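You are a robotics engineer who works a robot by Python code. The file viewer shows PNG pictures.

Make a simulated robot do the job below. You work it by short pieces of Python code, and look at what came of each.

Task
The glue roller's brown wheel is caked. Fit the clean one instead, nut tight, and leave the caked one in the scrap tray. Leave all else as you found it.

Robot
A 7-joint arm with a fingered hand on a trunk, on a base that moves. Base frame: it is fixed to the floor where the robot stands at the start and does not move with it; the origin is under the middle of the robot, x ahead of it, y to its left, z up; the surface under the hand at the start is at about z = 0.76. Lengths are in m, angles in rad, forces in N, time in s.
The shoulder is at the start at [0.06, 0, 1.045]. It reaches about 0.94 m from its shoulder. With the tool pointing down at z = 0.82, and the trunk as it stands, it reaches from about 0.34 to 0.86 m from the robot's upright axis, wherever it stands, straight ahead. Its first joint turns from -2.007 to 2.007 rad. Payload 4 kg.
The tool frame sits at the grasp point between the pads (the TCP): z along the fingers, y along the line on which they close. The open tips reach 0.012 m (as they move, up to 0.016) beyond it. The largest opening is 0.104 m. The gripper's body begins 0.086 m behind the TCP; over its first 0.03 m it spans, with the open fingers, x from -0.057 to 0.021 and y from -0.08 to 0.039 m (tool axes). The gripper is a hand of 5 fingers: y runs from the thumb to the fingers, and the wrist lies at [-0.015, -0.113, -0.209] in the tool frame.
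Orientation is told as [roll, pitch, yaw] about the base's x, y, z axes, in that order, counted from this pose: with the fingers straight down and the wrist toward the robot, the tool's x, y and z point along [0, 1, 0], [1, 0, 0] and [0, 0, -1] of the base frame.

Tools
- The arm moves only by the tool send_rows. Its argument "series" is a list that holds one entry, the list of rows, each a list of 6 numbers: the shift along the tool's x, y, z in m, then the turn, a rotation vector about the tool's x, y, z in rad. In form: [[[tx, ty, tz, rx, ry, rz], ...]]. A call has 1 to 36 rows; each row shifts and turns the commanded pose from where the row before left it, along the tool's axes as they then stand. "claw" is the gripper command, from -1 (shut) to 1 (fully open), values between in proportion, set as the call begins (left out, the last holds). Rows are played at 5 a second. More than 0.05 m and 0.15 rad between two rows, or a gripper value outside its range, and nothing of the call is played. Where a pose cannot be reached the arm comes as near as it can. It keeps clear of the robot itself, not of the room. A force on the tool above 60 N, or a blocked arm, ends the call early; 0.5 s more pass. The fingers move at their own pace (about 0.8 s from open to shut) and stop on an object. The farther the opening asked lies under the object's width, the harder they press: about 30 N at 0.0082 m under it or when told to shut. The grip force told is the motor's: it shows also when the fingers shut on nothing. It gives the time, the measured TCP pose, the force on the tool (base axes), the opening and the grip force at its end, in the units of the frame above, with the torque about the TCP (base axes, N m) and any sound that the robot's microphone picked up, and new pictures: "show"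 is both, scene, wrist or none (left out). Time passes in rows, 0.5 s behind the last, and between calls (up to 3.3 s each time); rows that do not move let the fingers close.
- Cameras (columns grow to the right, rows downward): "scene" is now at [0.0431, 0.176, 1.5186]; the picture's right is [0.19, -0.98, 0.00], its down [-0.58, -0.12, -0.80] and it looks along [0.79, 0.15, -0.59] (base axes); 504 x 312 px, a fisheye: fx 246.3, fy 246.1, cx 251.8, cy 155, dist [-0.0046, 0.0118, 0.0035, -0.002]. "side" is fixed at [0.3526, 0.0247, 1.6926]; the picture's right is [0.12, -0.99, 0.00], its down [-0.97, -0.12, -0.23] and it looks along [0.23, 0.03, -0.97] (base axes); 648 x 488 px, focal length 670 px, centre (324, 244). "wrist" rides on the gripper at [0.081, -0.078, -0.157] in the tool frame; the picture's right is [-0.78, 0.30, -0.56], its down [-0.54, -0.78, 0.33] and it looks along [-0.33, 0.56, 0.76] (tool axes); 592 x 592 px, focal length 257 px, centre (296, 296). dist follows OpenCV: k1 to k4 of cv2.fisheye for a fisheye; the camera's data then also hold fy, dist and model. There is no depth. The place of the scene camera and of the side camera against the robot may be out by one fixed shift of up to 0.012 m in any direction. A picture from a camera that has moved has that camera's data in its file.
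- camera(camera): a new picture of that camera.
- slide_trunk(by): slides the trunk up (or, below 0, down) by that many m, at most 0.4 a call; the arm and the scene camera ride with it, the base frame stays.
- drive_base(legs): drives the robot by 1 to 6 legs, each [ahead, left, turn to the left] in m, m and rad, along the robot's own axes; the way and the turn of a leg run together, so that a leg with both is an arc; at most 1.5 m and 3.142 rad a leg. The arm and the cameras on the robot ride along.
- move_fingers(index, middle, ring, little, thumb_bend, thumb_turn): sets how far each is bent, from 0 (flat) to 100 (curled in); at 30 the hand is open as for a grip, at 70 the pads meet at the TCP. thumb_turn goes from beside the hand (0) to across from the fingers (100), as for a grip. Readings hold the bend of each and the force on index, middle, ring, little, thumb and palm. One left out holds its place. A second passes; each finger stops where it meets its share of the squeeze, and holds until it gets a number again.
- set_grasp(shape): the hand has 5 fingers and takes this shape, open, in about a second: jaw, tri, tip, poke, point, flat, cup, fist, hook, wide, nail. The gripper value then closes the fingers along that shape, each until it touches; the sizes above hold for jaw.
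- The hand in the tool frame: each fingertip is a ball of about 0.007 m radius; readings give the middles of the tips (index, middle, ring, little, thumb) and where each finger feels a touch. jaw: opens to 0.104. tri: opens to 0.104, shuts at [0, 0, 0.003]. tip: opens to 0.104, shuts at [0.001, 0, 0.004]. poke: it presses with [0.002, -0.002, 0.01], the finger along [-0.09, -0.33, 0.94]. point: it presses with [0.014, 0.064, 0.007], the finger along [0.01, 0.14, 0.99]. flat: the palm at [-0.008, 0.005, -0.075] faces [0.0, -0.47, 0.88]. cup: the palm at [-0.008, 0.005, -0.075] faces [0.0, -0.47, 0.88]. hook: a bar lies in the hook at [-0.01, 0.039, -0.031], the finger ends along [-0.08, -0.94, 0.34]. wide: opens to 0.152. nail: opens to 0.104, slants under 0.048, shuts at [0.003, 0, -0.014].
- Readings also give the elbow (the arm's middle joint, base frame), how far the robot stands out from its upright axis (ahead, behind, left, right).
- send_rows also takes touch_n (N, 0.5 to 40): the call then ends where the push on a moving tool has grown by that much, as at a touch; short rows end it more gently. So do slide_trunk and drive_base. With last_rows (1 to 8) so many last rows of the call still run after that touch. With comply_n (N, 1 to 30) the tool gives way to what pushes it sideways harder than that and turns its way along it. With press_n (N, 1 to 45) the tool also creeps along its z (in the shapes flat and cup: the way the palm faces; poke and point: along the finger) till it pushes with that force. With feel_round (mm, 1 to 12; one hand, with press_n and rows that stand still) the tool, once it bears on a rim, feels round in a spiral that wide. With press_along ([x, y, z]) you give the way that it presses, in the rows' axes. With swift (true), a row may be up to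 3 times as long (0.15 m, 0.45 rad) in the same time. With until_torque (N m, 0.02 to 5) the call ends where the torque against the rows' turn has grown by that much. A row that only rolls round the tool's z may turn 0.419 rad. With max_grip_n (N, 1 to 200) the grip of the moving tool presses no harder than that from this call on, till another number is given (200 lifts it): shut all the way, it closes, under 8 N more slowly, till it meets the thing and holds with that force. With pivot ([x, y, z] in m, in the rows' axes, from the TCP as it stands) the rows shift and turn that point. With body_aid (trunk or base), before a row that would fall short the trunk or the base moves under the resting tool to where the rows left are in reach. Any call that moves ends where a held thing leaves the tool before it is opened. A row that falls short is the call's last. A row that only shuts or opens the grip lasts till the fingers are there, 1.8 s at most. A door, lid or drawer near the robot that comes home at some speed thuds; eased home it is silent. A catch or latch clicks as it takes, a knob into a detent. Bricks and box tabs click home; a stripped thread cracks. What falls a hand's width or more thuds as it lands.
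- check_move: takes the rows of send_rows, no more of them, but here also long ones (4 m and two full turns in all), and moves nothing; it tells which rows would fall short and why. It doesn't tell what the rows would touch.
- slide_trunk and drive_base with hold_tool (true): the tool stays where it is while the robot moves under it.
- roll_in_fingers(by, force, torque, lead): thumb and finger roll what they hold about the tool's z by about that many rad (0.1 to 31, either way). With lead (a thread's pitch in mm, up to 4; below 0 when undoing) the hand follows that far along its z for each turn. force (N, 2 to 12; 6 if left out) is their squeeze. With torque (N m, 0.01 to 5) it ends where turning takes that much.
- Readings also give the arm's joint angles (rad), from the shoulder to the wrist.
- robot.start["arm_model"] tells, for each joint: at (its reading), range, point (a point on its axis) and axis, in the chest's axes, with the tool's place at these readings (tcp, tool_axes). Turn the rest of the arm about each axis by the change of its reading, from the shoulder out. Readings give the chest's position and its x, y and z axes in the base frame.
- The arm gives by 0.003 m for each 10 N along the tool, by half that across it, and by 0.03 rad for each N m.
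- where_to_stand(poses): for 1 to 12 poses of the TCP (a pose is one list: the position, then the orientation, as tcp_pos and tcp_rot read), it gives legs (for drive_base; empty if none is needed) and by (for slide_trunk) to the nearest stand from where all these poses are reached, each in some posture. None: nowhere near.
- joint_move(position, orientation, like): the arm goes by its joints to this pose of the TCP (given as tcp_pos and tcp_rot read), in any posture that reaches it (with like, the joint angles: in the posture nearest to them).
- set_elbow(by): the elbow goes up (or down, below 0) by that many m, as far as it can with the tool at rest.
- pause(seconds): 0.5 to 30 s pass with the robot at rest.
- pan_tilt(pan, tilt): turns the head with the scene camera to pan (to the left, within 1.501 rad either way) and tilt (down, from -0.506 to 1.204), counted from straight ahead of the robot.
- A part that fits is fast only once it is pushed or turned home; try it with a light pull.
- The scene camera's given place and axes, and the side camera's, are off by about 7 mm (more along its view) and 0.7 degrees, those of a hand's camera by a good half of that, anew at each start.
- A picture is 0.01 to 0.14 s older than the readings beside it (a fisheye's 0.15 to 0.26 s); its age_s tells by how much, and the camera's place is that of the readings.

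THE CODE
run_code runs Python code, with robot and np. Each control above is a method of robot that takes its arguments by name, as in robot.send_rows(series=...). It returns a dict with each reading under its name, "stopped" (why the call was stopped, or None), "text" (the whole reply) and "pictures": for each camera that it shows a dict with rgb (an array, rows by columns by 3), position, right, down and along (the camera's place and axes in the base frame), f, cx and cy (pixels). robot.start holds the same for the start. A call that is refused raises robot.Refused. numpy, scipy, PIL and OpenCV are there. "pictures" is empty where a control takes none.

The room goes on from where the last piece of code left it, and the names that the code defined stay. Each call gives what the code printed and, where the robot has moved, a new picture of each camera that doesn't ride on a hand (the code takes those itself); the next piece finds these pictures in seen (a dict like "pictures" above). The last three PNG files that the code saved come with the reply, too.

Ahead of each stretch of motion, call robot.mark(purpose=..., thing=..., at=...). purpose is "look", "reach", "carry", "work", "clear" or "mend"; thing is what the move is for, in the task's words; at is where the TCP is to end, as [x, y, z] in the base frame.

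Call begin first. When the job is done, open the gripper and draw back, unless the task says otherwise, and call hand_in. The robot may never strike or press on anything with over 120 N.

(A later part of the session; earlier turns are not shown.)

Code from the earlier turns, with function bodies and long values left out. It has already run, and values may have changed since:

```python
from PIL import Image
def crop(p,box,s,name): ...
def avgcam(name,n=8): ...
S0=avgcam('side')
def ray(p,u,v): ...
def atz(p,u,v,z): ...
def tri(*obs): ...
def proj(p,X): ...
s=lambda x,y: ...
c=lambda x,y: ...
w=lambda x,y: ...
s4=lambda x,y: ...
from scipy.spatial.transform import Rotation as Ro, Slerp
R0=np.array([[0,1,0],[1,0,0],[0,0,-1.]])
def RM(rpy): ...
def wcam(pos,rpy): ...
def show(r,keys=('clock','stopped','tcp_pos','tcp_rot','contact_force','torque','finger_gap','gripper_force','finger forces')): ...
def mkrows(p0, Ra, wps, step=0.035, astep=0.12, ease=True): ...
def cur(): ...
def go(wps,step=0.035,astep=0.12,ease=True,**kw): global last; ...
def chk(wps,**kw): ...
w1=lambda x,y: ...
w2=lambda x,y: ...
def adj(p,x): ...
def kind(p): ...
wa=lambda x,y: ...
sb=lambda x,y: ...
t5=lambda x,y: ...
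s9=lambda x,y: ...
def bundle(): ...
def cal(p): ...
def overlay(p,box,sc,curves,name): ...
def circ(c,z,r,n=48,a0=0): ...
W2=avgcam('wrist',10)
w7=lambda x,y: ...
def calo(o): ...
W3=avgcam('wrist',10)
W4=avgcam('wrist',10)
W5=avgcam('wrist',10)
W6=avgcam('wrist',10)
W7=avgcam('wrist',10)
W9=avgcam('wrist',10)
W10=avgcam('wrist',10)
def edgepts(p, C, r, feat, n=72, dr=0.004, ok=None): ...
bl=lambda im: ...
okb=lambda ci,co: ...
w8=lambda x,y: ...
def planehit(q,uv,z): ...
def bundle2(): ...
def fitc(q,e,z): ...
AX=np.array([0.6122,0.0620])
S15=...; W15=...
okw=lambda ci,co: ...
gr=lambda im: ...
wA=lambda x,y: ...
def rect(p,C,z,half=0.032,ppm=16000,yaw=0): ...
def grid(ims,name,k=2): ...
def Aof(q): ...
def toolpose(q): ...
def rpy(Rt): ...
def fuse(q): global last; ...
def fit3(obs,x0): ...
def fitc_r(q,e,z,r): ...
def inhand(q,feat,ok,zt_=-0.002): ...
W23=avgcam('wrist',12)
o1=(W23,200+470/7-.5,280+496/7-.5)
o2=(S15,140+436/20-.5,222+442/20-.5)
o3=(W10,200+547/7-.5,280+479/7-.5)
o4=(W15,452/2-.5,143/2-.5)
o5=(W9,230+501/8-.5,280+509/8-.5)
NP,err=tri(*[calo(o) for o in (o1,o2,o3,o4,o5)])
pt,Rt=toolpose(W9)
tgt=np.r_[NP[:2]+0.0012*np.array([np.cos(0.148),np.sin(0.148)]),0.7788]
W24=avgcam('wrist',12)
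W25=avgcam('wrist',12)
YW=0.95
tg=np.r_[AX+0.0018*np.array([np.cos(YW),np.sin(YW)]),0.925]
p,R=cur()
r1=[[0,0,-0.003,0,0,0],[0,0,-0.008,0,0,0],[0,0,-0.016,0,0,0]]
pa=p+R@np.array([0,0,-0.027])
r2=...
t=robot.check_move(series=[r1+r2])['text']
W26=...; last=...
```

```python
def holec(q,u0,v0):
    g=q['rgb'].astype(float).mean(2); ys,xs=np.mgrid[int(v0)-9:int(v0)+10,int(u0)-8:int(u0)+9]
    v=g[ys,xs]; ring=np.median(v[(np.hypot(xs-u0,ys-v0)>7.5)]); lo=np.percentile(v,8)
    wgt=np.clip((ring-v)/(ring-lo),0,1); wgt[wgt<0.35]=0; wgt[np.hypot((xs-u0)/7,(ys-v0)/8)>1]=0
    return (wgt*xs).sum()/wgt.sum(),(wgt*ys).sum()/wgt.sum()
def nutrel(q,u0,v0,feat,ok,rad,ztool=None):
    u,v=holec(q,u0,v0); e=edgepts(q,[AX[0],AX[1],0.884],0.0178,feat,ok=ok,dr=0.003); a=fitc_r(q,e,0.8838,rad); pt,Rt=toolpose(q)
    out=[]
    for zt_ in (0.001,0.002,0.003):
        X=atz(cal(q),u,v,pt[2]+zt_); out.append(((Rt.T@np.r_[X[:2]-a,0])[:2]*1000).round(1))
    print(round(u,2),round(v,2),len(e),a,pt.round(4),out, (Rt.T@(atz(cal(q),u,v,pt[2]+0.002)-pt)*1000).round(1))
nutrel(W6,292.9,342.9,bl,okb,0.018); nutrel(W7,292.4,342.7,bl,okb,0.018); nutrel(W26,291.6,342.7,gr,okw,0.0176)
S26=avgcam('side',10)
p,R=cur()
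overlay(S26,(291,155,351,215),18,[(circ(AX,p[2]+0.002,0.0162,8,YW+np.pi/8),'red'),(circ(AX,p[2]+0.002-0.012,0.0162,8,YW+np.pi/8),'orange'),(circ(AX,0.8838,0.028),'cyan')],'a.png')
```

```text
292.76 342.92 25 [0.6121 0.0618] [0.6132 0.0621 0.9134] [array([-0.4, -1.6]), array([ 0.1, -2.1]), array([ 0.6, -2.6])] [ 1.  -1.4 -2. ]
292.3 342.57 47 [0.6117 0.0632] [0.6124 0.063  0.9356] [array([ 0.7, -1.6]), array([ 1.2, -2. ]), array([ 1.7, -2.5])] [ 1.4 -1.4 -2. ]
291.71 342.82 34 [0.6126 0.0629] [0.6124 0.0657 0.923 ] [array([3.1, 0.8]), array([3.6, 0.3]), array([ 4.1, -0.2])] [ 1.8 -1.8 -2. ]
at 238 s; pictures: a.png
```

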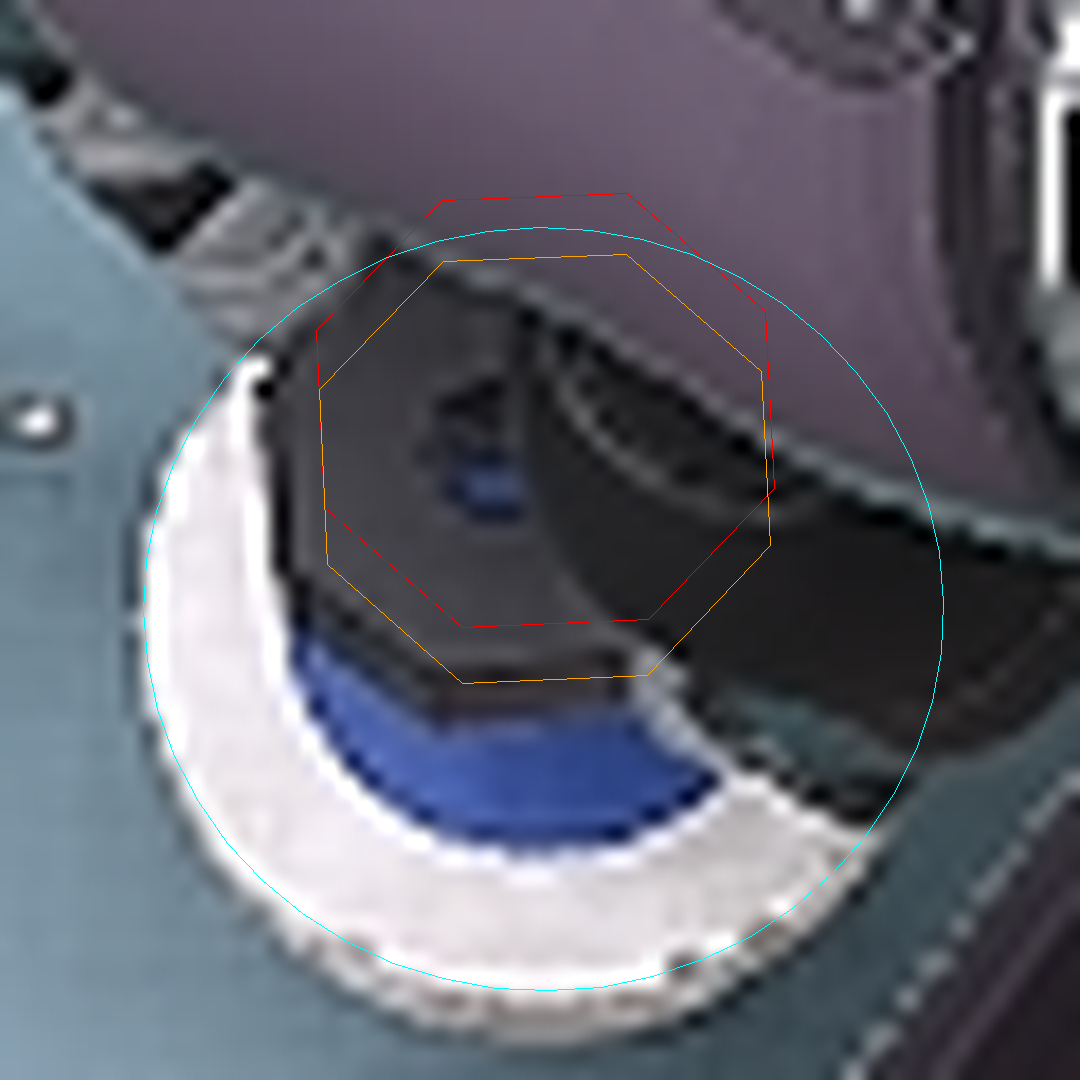

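```python
p,R=cur()
tg=np.array([p[0]+0.0022,p[1]-0.0027,0.9165])
robot.mark(purpose="carry",thing="nut of the glue roller",at=[float(tg[0]),float(tg[1]),0.907])
go([(tg,(0,0,YW))],step=0.004)
W27=avgcam('wrist',12); S27=avgcam('side',10); fuse(W27)
nutrel(W27,291.6,342.7,gr,okw,0.0176)
p,R=cur()
overlay(S27,(291,155,351,215),18,[(circ(AX,p[2]+0.001,0.0162,8,YW+np.pi/8),'red'),(circ(AX,p[2]+0.001-0.012,0.0162,8,YW+np.pi/8),'orange'),(circ(AX,p[2]+0.001,0.0042),'red'),(circ(AX,0.8838,0.028),'cyan')],'a.png')
```

```text
{'clock': 238.7, 'stopped': None, 'tcp_pos': [0.6141, 0.0628, 0.9182], 'tcp_rot': [0.005, 0.003, 0.947], 'contact_force': [1.0, 0.3, 0.2], 'torque': [0.0, -0.01, -0.01], 'finger_gap': 0.0274, 'gripper_force': 12.1, 'finger forces': [11.5, 0.1, 0.1, 0.0, 11.4, 0.0]}
fused [0.6149 0.0629 0.9181] [0.0044 0.0023 0.9465]
291.71 342.85 35 [0.6139 0.0621] [0.6157 0.0629 0.918 ] [array([0.3, 0.4]), array([ 0.8, -0.1]), array([ 1.3, -0.6])] [ 1.8 -1.8 -2. ]
at 239 s; pictures: scene, side, a.png
```

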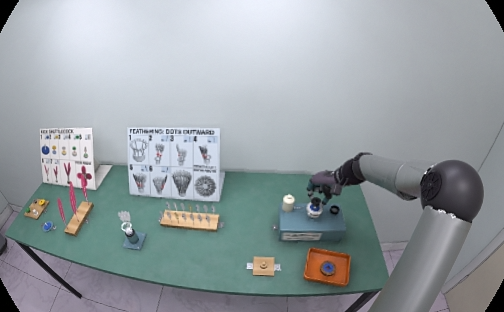

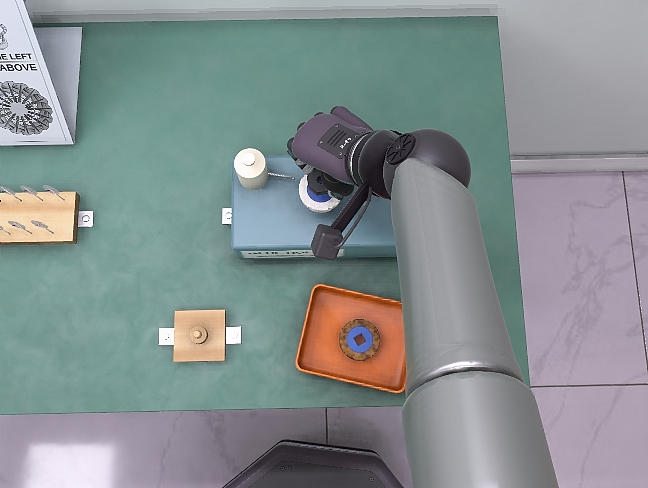

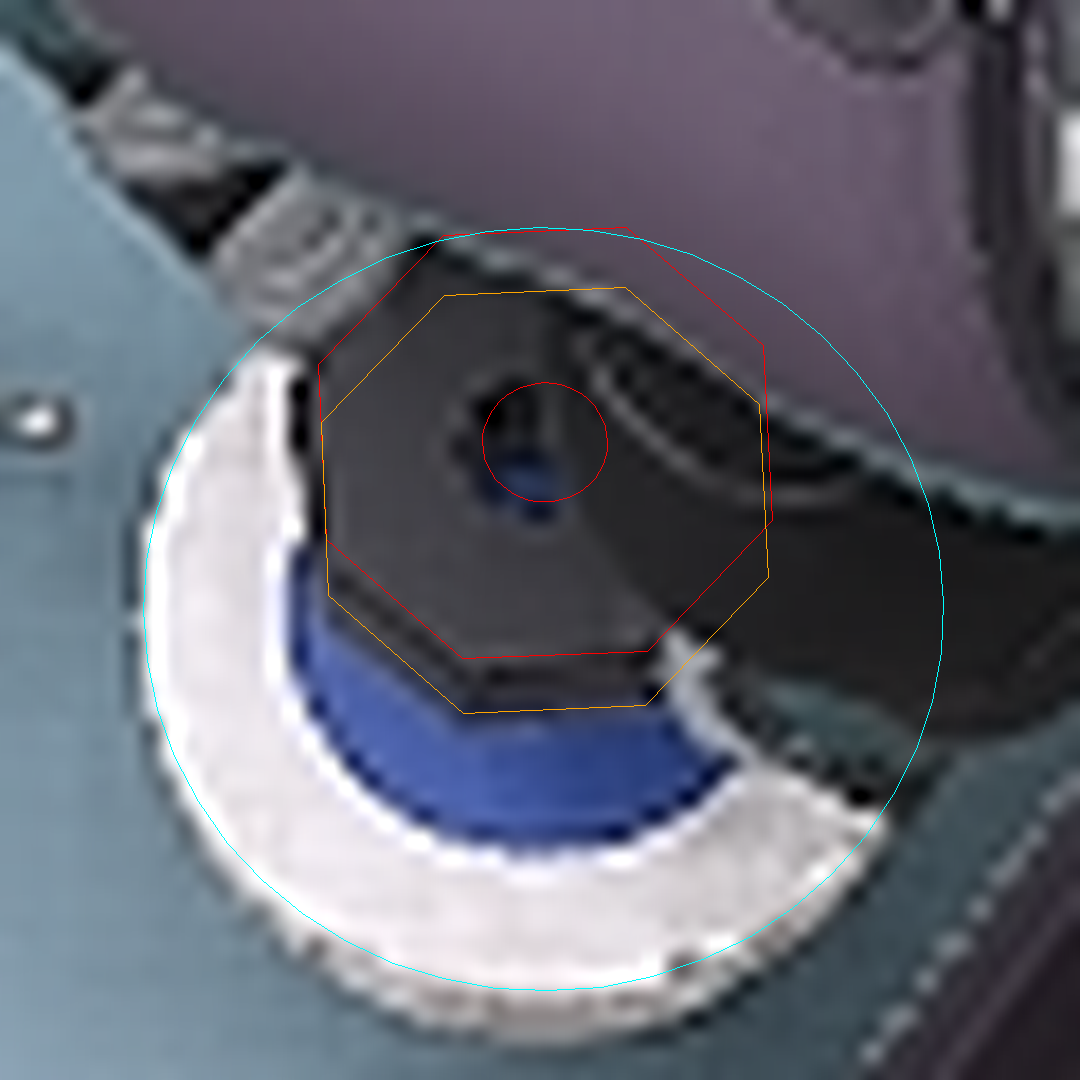

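```python
p,R=cur()
d=R.T@np.array([0.0003,-0.0007,-0.001])
rows=[[float(d[0]),float(d[1]),float(d[2]),0,0,0]]+[[0,0,0.0012,0,0,0]]*13
last=robot.send_rows(series=[rows],touch_n=3); show(last); print(last['fingertips'])
W28=avgcam('wrist',12); S28=avgcam('side',10); fuse(W28)
nutrel(W28,291.6,342.7,gr,okw,0.0176)
p,R=cur()
overlay(S28,(291,155,351,215),18,[(circ(AX,p[2]+0.001,0.0162,8,YW+np.pi/8),'red'),(circ(AX,p[2]+0.001-0.012,0.0162,8,YW+np.pi/8),'orange'),(circ(AX,p[2]+0.001,0.0042),'red'),(circ(AX,0.8838,0.028),'cyan')],'a.png')
crop(W28,(230,280,350,400),8,'b.png')
```

```text
{'clock': 241.5, 'stopped': "stopped in row 12: the force on the tool changed by as much as was asked; the commanded pose now lies on the row's line, as far along as the tool got", 'tcp_pos': [0.6133, 0.0603, 0.9077], 'tcp_rot': [0.005, 0.003, 0.947], 'contact_force': [-0.1, 2.5, 1.1], 'torque': [-0.01, 0.0, 0.01], 'finger_gap': 0.0274, 'gripper_force': 11.8, 'finger forces': [12.2, 0.0, 0.0, 0.1, 11.2, 0.1]}
[[0.0001, 0.0203, 0.0038], [-0.008, -0.0026, -0.058], [-0.0245, -0.0036, -0.0665], [-0.037, -0.0049, -0.0706], [0.001, -0.0213, 0.0026]]
fused [0.6144 0.0609 0.9069] [0.0048 0.0025 0.9478]
291.32 341.93 26 [0.6131 0.0622] [0.6155 0.0614 0.9061] [array([-0.6, -0.1]), array([-0.1, -0.6]), array([ 0.4, -1.1])] [ 2.3 -1.3 -2. ]
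at 242 s; pictures: scene, side, a.png, b.png
```

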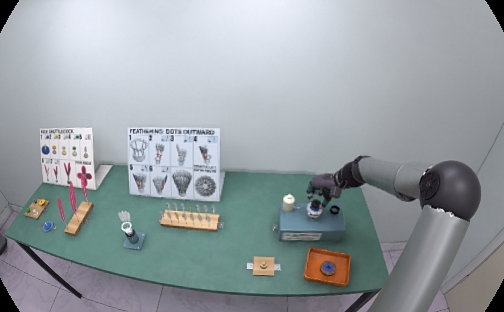

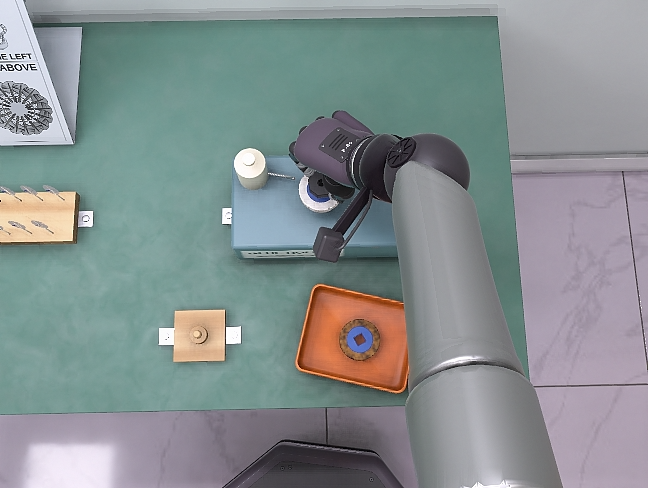

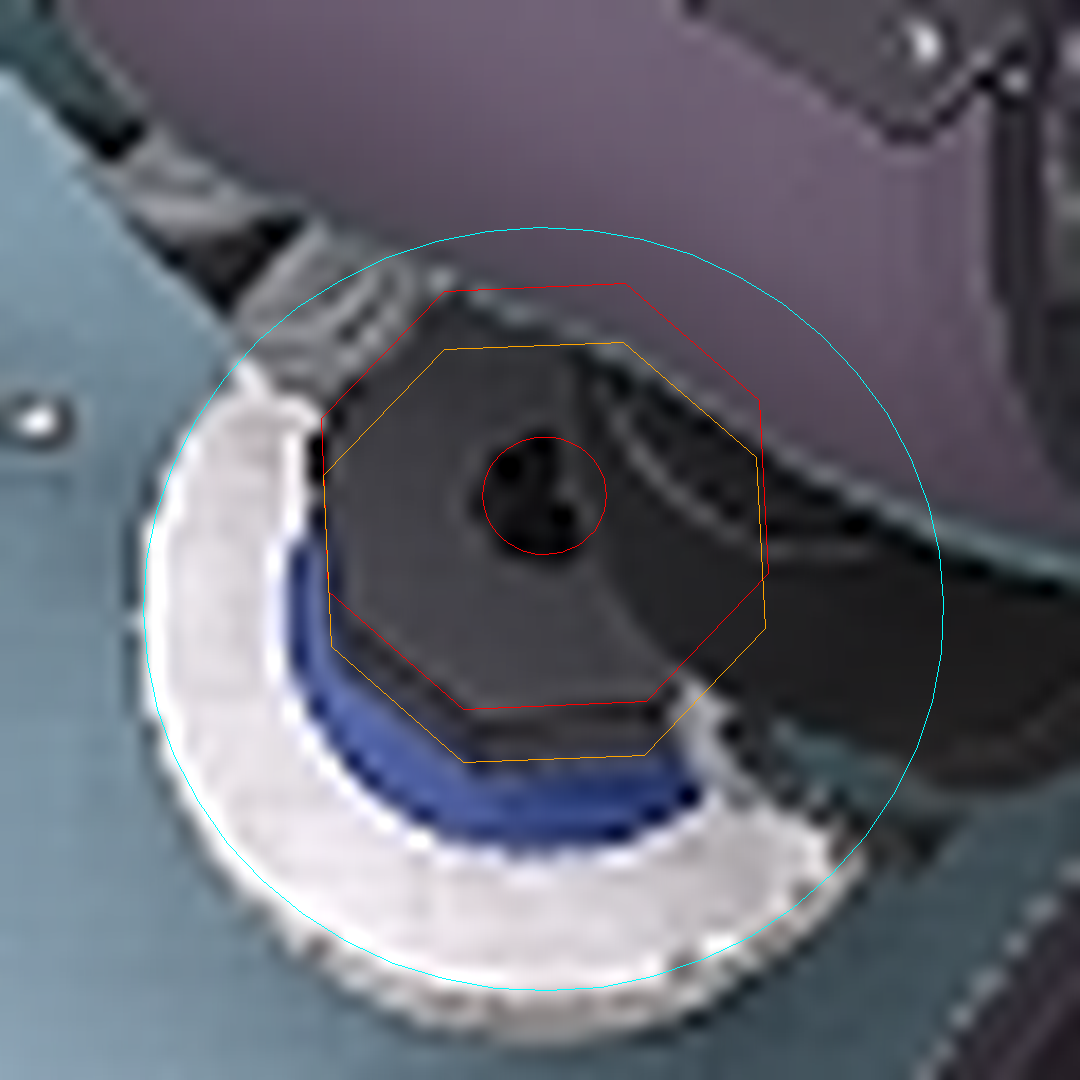

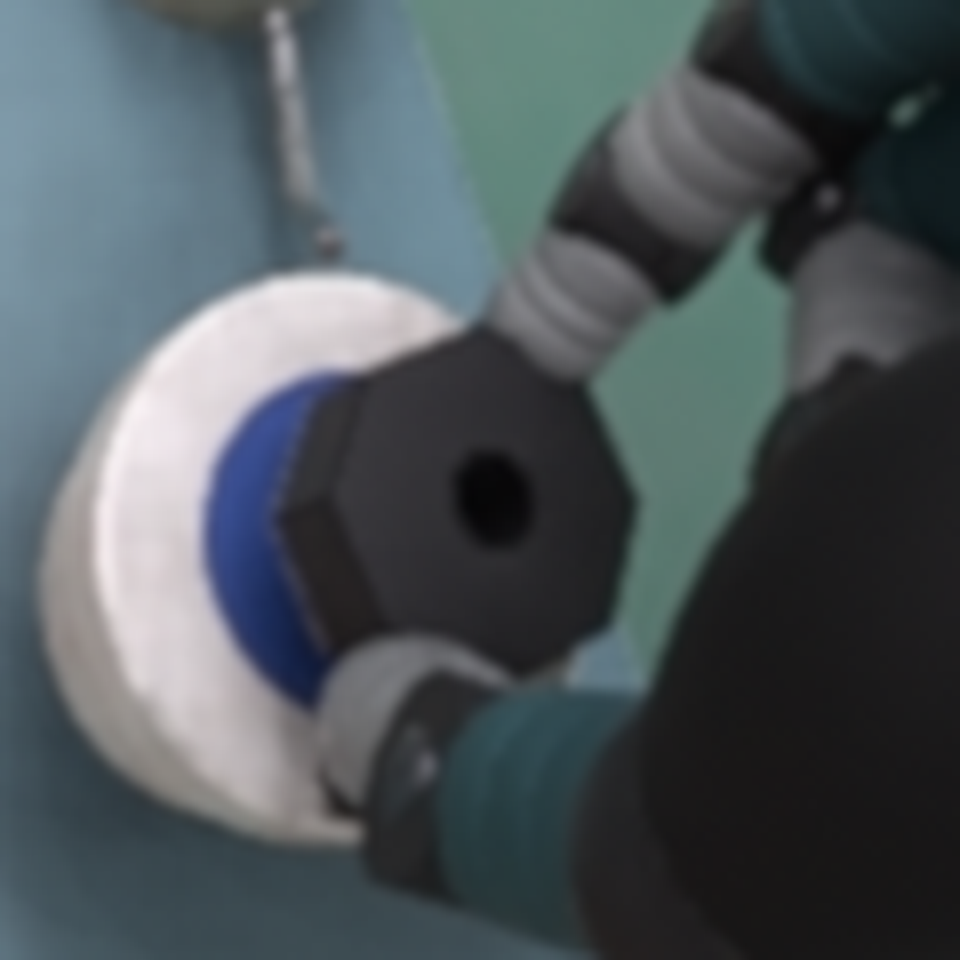

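```python
robot.mark(purpose="work",thing="nut of the glue roller",at=[0.6125,0.062,0.901])
last=robot.roll_in_fingers(by=30,force=9,lead=1.5,torque=0.2); print(last['text'])
W29=avgcam('wrist',12); S29=avgcam('side',6)
crop(W29,(230,280,350,400),8,'b.png')
```

```text
clock: 309.3
tcp_pos: [0.6149, 0.0604, 0.9021]
tcp_rot: [0.002, 0.003, 0.256]
contact_force: [0.2, 0.6, 1.0]
mean force: [0.09, -0.23, -0.09]
torque: [-0.04, 0.02, 0.02]
finger_gap: 0.0375
gripper_force: 0.0
shape: tip
bend: [55.0, 93.0, 95.0, 96.0, 56.0, 100.0]
finger forces: [0.0, 0.0, 0.0, 0.0, 0.0, 0.0]
fingertips: [[0.0003, 0.0261, 0.004], [-0.0086, -0.0048, -0.0475], [-0.0251, -0.0066, -0.0561], [-0.0361, -0.0081, -0.0617], [-0.0002, -0.0267, 0.0031]]
joint angles: [-0.038, 0.555, 0.0, 1.733, 0.543, 0.258, -0.703]
elbow: [0.2409, 0.0074, 1.3438]
trunk travel left (down, up): [-0.625, 0.365]
robot x, y, heading: [-0.0005, -0.0007, -0.002]
stands out: [0.663, 0.276, 0.276, 0.276]
chest position: [0.0029, 0.0005, 1.0457]
chest axes: [[1.0, 0.0, -0.0016], [0.0, 1.0, -0.0007], [0.0016, 0.0007, 1.0]]
head pan, tilt: [0.192, 0.635]
fingers rolled: 19.844
strokes: 28
stopped: the twist at the wrist rose to the torque asked for
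at 309 s; pictures: scene, side, b.png
```

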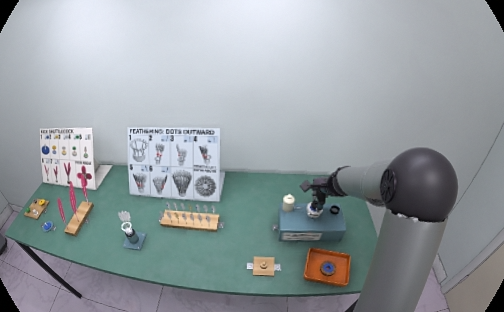

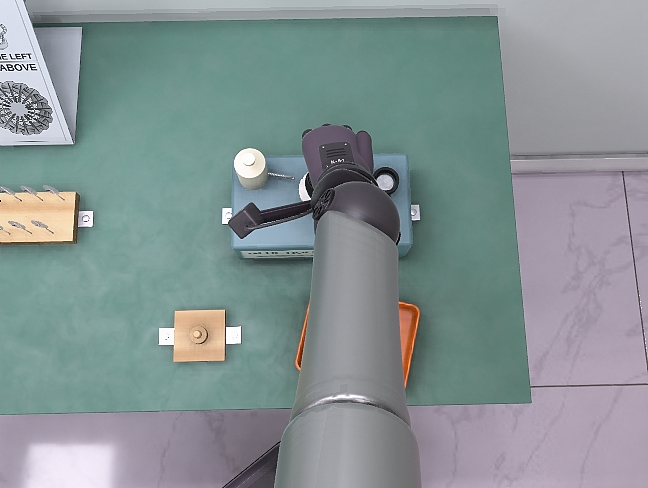

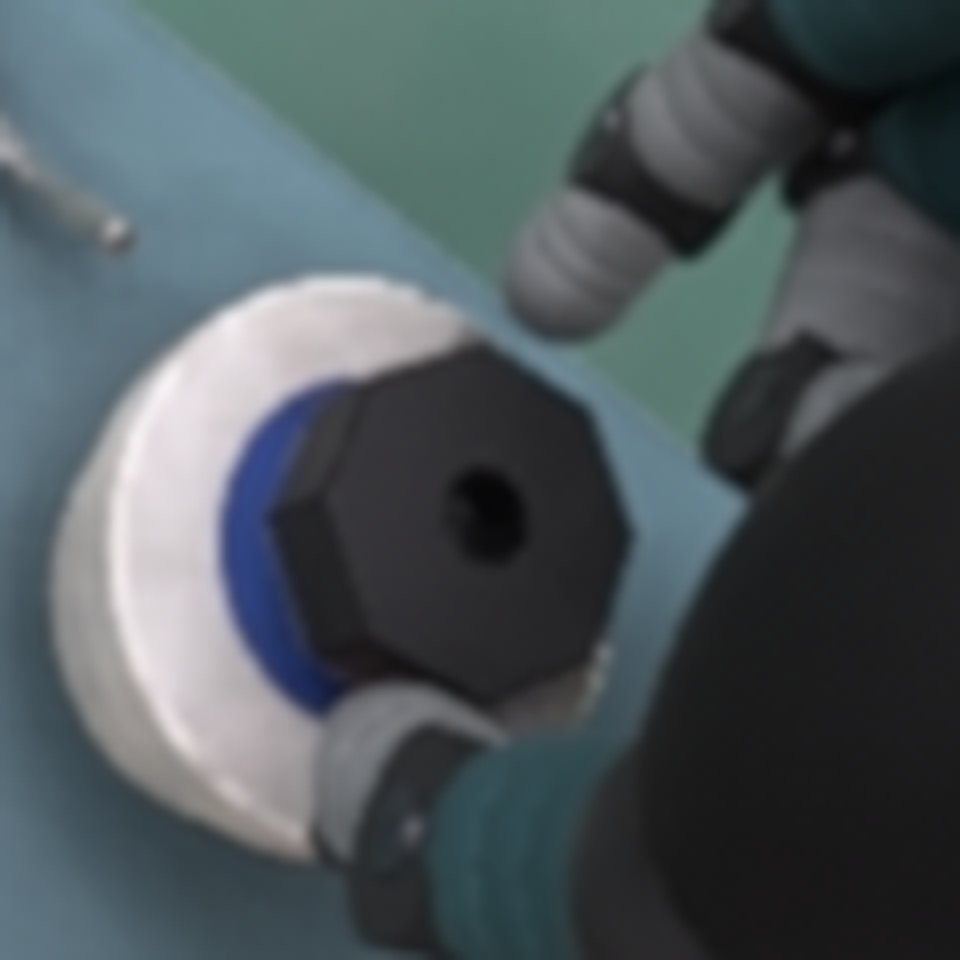

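```python
def nuth(q,u,v,feat,ok,rad,uv=None):
    if uv is None: u,v=holec(q,u,v)
    e=edgepts(q,[AX[0],AX[1],0.884],0.0178,feat,ok=ok,dr=0.0035); a=fitc_r(q,e,0.8838,rad)
    o,d=ray(cal(q),u,v); t=-((o[:2]-a)@d[:2])/(d[:2]@d[:2]); X=o+t*d
    print(round(u,1),round(v,1),len(e),a,X.round(4))
nuth(W3,230+531/8-.5,270+572/8-.5,bl,okb,0.018,1); nuth(W4,230+516/8-.5,270+565/8-.5,bl,okb,0.018,1); nuth(W5,230+515/8-.5,270+567/8-.5,bl,okb,0.018,1); nuth(W6,292.8,342.9,bl,okb,0.018,1)
nuth(W28,291.3,341.9,gr,okw,0.0176,1); nuth(W29,230+487/8-.5,280+514/8-.5,gr,okw,0.0176,1)
def gam(q): 
    r=dict(q); r['rgb']=(255*(q['rgb']/255.)**0.55).astype(np.uint8); return r
crop(gam(W29),(250,315,320,375),15,'a.png'); crop(gam(W3),(255,312,325,372),15,'b.png')
print(Ro.from_matrix(toolpose(W29)[1]@R0.T).as_euler('xyz'),toolpose(W29)[0])
```

```text
295.9 341.0 22 [0.6119 0.0622] [0.6119 0.0622 0.9017]
294.0 340.1 20 [0.6132 0.0626] [0.6131 0.0626 0.9032]
293.9 340.4 15 [0.6133 0.0619] [0.613  0.0619 0.906 ]
292.8 342.9 25 [0.6121 0.0617] [0.6136 0.0619 0.9133]
291.3 341.9 25 [0.6131 0.0622] [0.6132 0.0618 0.9076]
290.4 343.8 23 [0.6134 0.0622] [0.6134 0.0622 0.9032]
[0.00195962 0.00374725 0.25585887] [0.61576137 0.06118338 0.9032279 ]
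at 309 s; pictures: a.png, b.png
```

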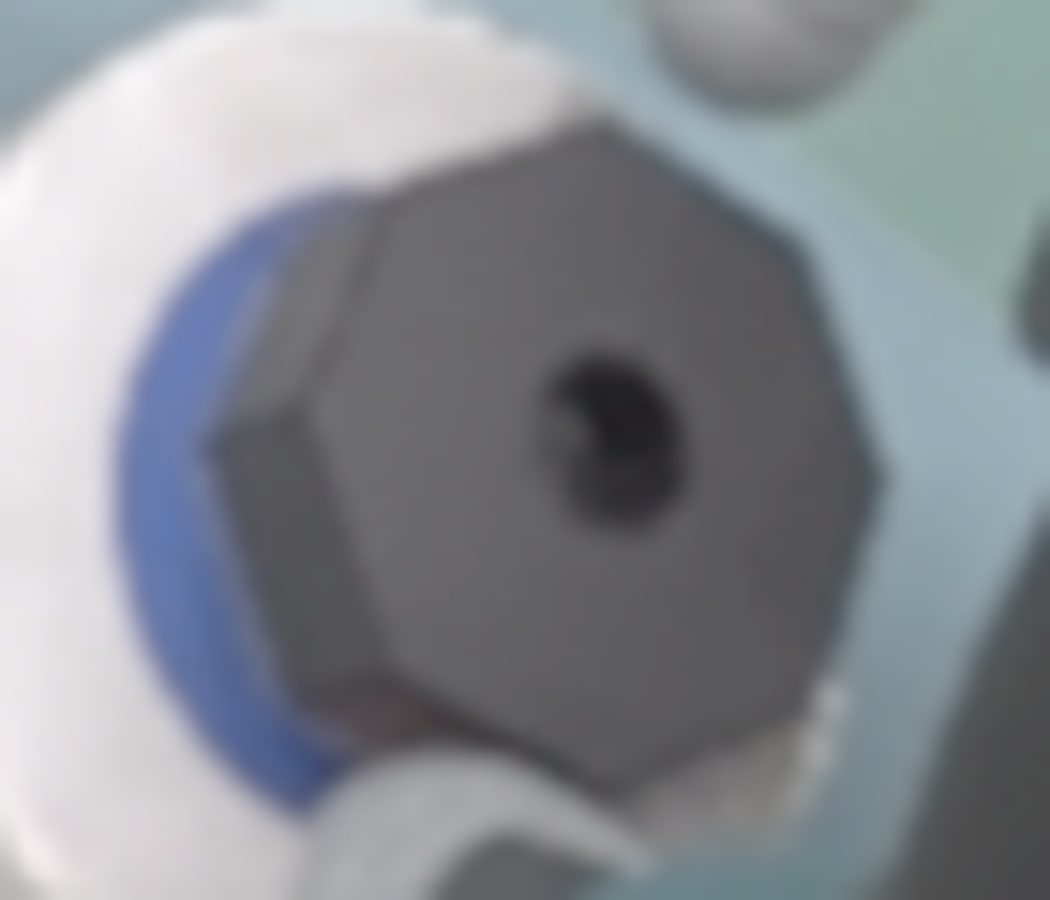

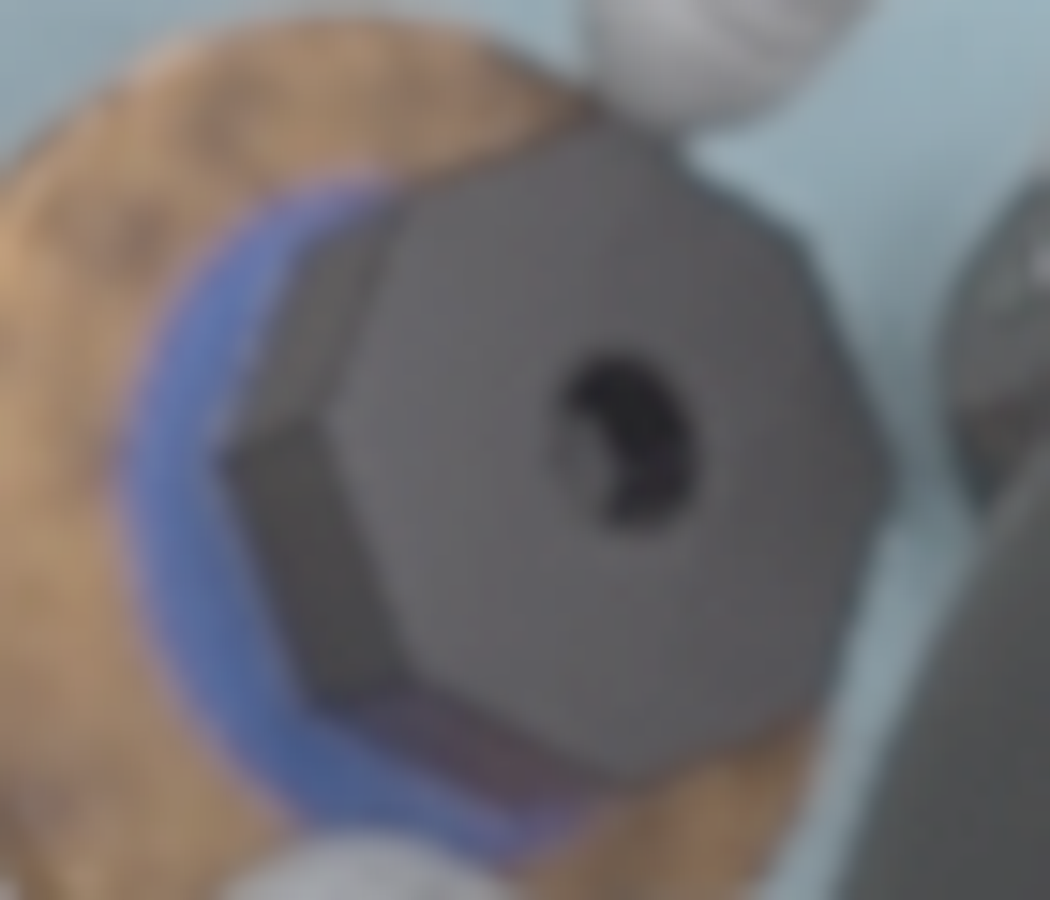

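```python
robot.mark(purpose="work",thing="nut of the glue roller",at=[0.6131,0.0622,0.9005])
last=robot.send_rows(series=[[[0.0015,-0.0018,0.0018,0,0,0.05]]]); show(last)
W30=avgcam('wrist',10)
last=robot.send_rows(series=[[[0,0,0,0,0,0]]*3],claw=-1,max_grip_n=20); show(last); print(last['fingertips'],last.get('touch'))
W31=avgcam('wrist',10)
last=robot.send_rows(series=[[[0,0,0,0,0,0.035]]*30],until_torque=0.25); show(last); print(last['fingertips'],last.get('touch')); print([l for l in last['text'].split('\n') if 'sound' in l or 'heard' in l])
W32=avgcam('wrist',10)
def octv(q): return rect(gam(q),fitc_r(q,edgepts(q,[AX[0],AX[1],0.884],0.0178,gr,ok=okw,dr=0.0035),0.8838,0.0176),0.9025,0.02,13000,0)
ims=[octv(q) for q in (W29,W30,W31,W32)]
Image.fromarray(np.vstack([np.hstack(ims[:2]),np.hstack(ims[2:])])).save('a.png')
```

```text
{'clock': 310.0, 'stopped': None, 'tcp_pos': [0.6124, 0.0624, 0.9007], 'tcp_rot': [0.003, 0.006, 0.205], 'contact_force': [-0.5, -0.1, 0.9], 'torque': [0.02, -0.02, 0.01], 'finger_gap': 0.0375, 'gripper_force': 0.0, 'finger forces': [0.0, 0.0, 0.0, 0.1, 0.0, 0.1]}
{'clock': 311.6, 'stopped': None, 'tcp_pos': [0.6125, 0.0625, 0.9005], 'tcp_rot': [0.003, 0.006, 0.205], 'contact_force': [0.7, 0.1, -1.2], 'torque': [0.01, 0.01, 0.07], 'finger_gap': 0.0272, 'gripper_force': 19.7, 'finger forces': [17.9, 0.0, 0.1, 0.0, 17.6, 0.1]}
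[[-0.0005, 0.0202, 0.0036], [-0.008, -0.0029, -0.056], [-0.0255, -0.0068, -0.0643], [-0.0369, -0.0073, -0.0687], [-0.0016, -0.0224, 0.0038]] [[0.0002, 0.0167, 0.0039], None, None, None, [-0.0004, -0.0171, 0.0029]]
{'clock': 315.0, 'stopped': 'stopped in row 9: the torque grew by the amount asked; the commanded pose is now the measured one', 'tcp_pos': [0.6131, 0.0631, 0.8996], 'tcp_rot': [0.004, 0.005, -0.048], 'contact_force': [-0.8, 2.6, 0.0], 'torque': [0.04, 0.04, 0.29], 'finger_gap': 0.0262, 'gripper_force': 19.8, 'finger forces': [19.7, 0.1, 0.1, 0.0, 17.2, 0.0]}
[[0.0018, 0.0201, 0.0031], [-0.0075, -0.0031, -0.0586], [-0.0256, -0.0042, -0.0666], [-0.037, -0.0052, -0.0709], [-0.0004, -0.0221, 0.0031]] [[-0.0002, 0.016, 0.0039], None, None, None, [-0.0015, -0.0165, 0.0023]]
[]
at 315 s; pictures: scene, side, a.png
```

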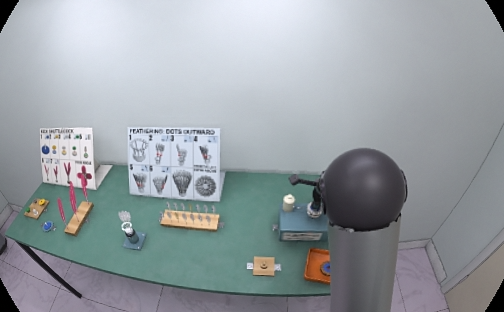

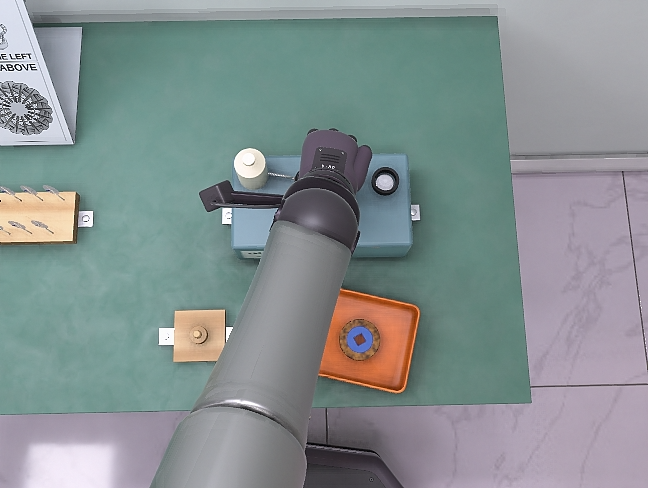

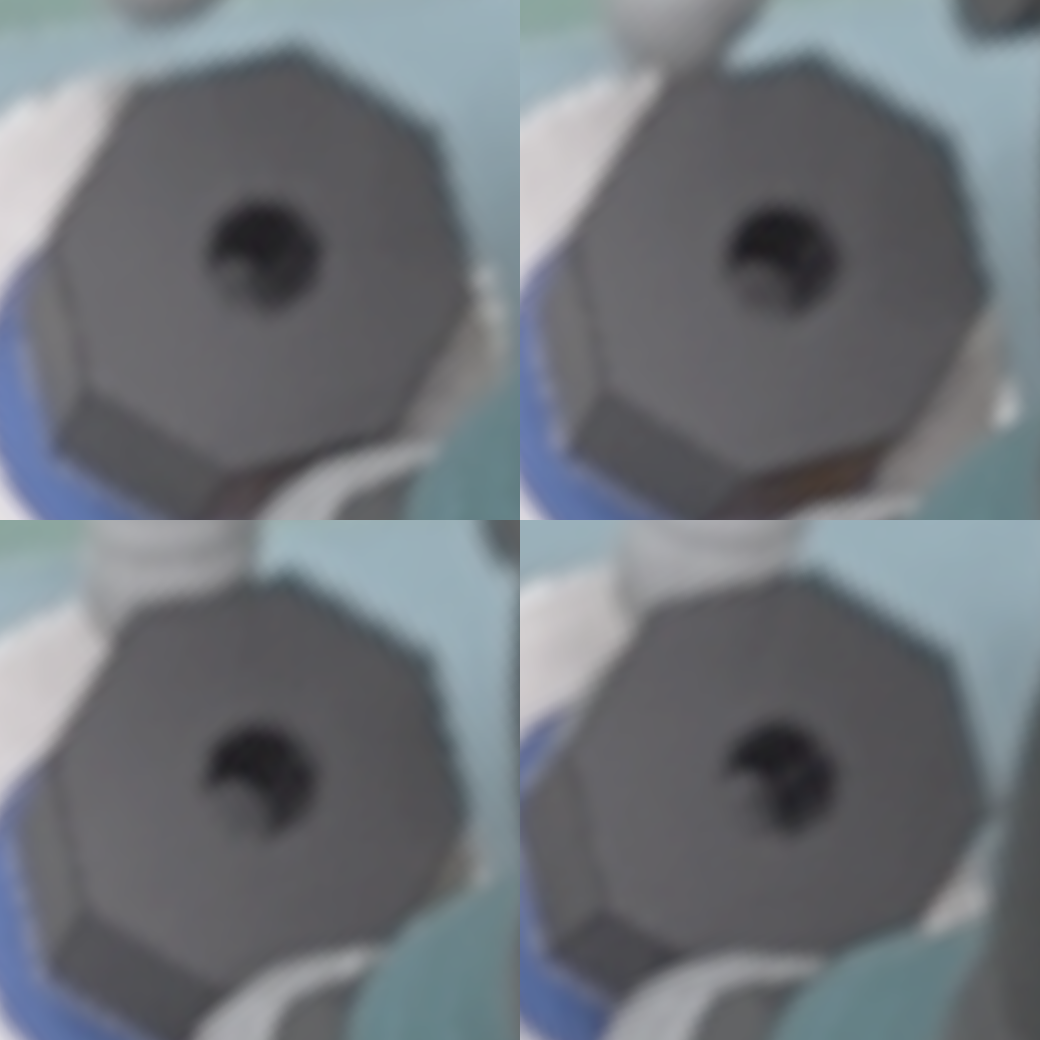

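```python
def holeview(q,u,v):
    X=atz(cal(q),u,v,0.9028); pt,Rt=toolpose(q); yaw=rpy(Rt)[2]
    m=rect(q,X,0.9028,0.007,25000,yaw).astype(float).mean(2)
    ring=np.median(np.r_[m[:20].ravel(),m[-20:].ravel()])
    return np.clip(m/ring*200,0,255).astype(np.uint8)
def hc(q):
    X=np.r_[AX,0.9028]; u,v=proj(cal(q),X); return holec(q,u,v)
L=[(W3,295.9,341.0),(W4,294.0,340.1),(W2,220+381/7-.5,250+694/7-.5),(W30,*hc(W30)),(W31,*hc(W31)),(W32,*hc(W32))]
ims=[holeview(*l) for l in L]
Image.fromarray(np.vstack([np.hstack(ims[:3]),np.hstack(ims[3:])])).save('a.png')
```

```text
at 315 s; pictures: a.png
```

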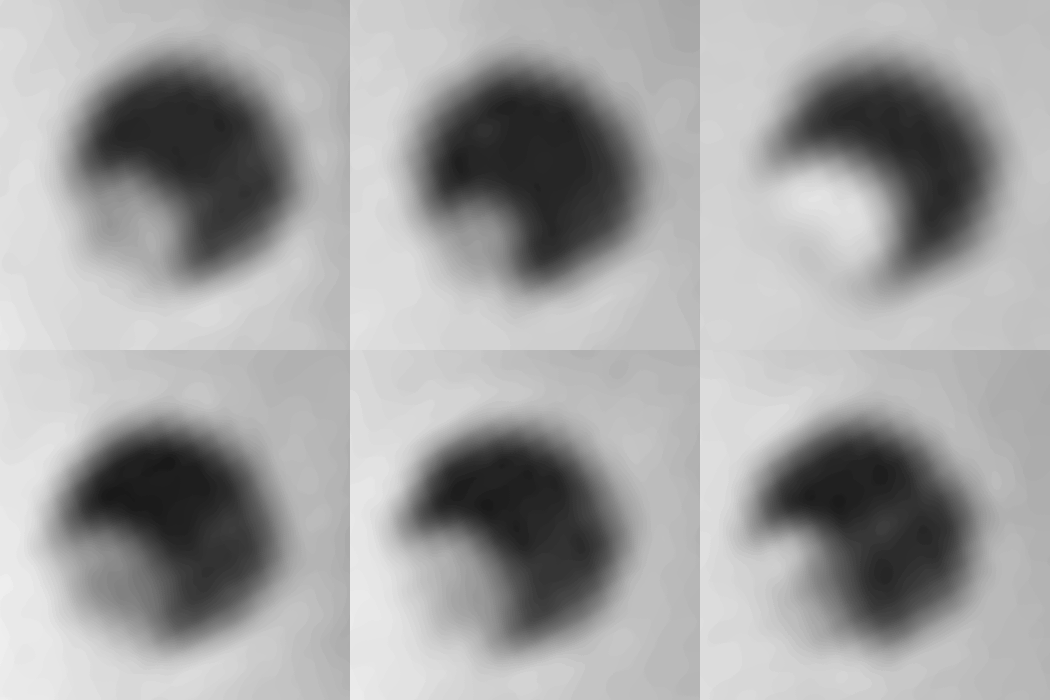

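```python
robot.mark(purpose="clear",thing="nut of the glue roller",at=[0.53,0.22,1.03])
last=robot.send_rows(series=[[[0,0,0,0,0,0]]*2+[[0,0,-0.004,0,0,0],[0,0,-0.012,0,0,0],[0,0,-0.02,0,0,0]]],claw=0.1); show(last)
go([((0.60,0.08,0.98),(0,0,-0.05)),((0.53,0.22,1.03),(0,0,-0.05))],claw=1.0,step=0.03)
S40=avgcam('side',12); W40=avgcam('wrist',10)
a=Image.fromarray(S0['rgb']).crop((291,160,351,220)).resize((600,600),Image.LANCZOS); b=Image.fromarray(S40['rgb']).crop((291,160,351,220)).resize((600,600),Image.LANCZOS)
o=Image.new('RGB',(1200,600)); o.paste(a,(0,0)); o.paste(b,(600,0)); o.save('a.png')
Image.fromarray(W40['rgb']).resize((1184,1184),Image.LANCZOS).save('b.png')
Image.fromarray(np.clip(np.abs(S40['rgb'].astype(int)-S0['rgb'].astype(int))*3,0,255).astype(np.uint8)).resize((1296,976)).save('c.png')
```

```text
{'clock': 317.5, 'stopped': None, 'tcp_pos': [0.6125, 0.0634, 0.935], 'tcp_rot': [0.002, 0.003, -0.058], 'contact_force': [0.0, 0.3, 0.5], 'torque': [0.0, 0.01, 0.02], 'finger_gap': 0.0583, 'gripper_force': 0.1, 'finger forces': [0.0, 0.0, 0.1, 0.0, 0.0, 0.0]}
{'clock': 319.8, 'stopped': None, 'tcp_pos': [0.5291, 0.2203, 1.0318], 'tcp_rot': [0.006, -0.002, -0.05], 'contact_force': [-0.1, 0.2, 0.8], 'torque': [0.0, -0.07, 0.02], 'finger_gap': 0.092, 'gripper_force': 0.1, 'finger forces': [0.1, 0.0, 0.1, 0.0, 0.0, 0.0]}
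at 322 s; pictures: scene, side, a.png, b.png, c.png
```

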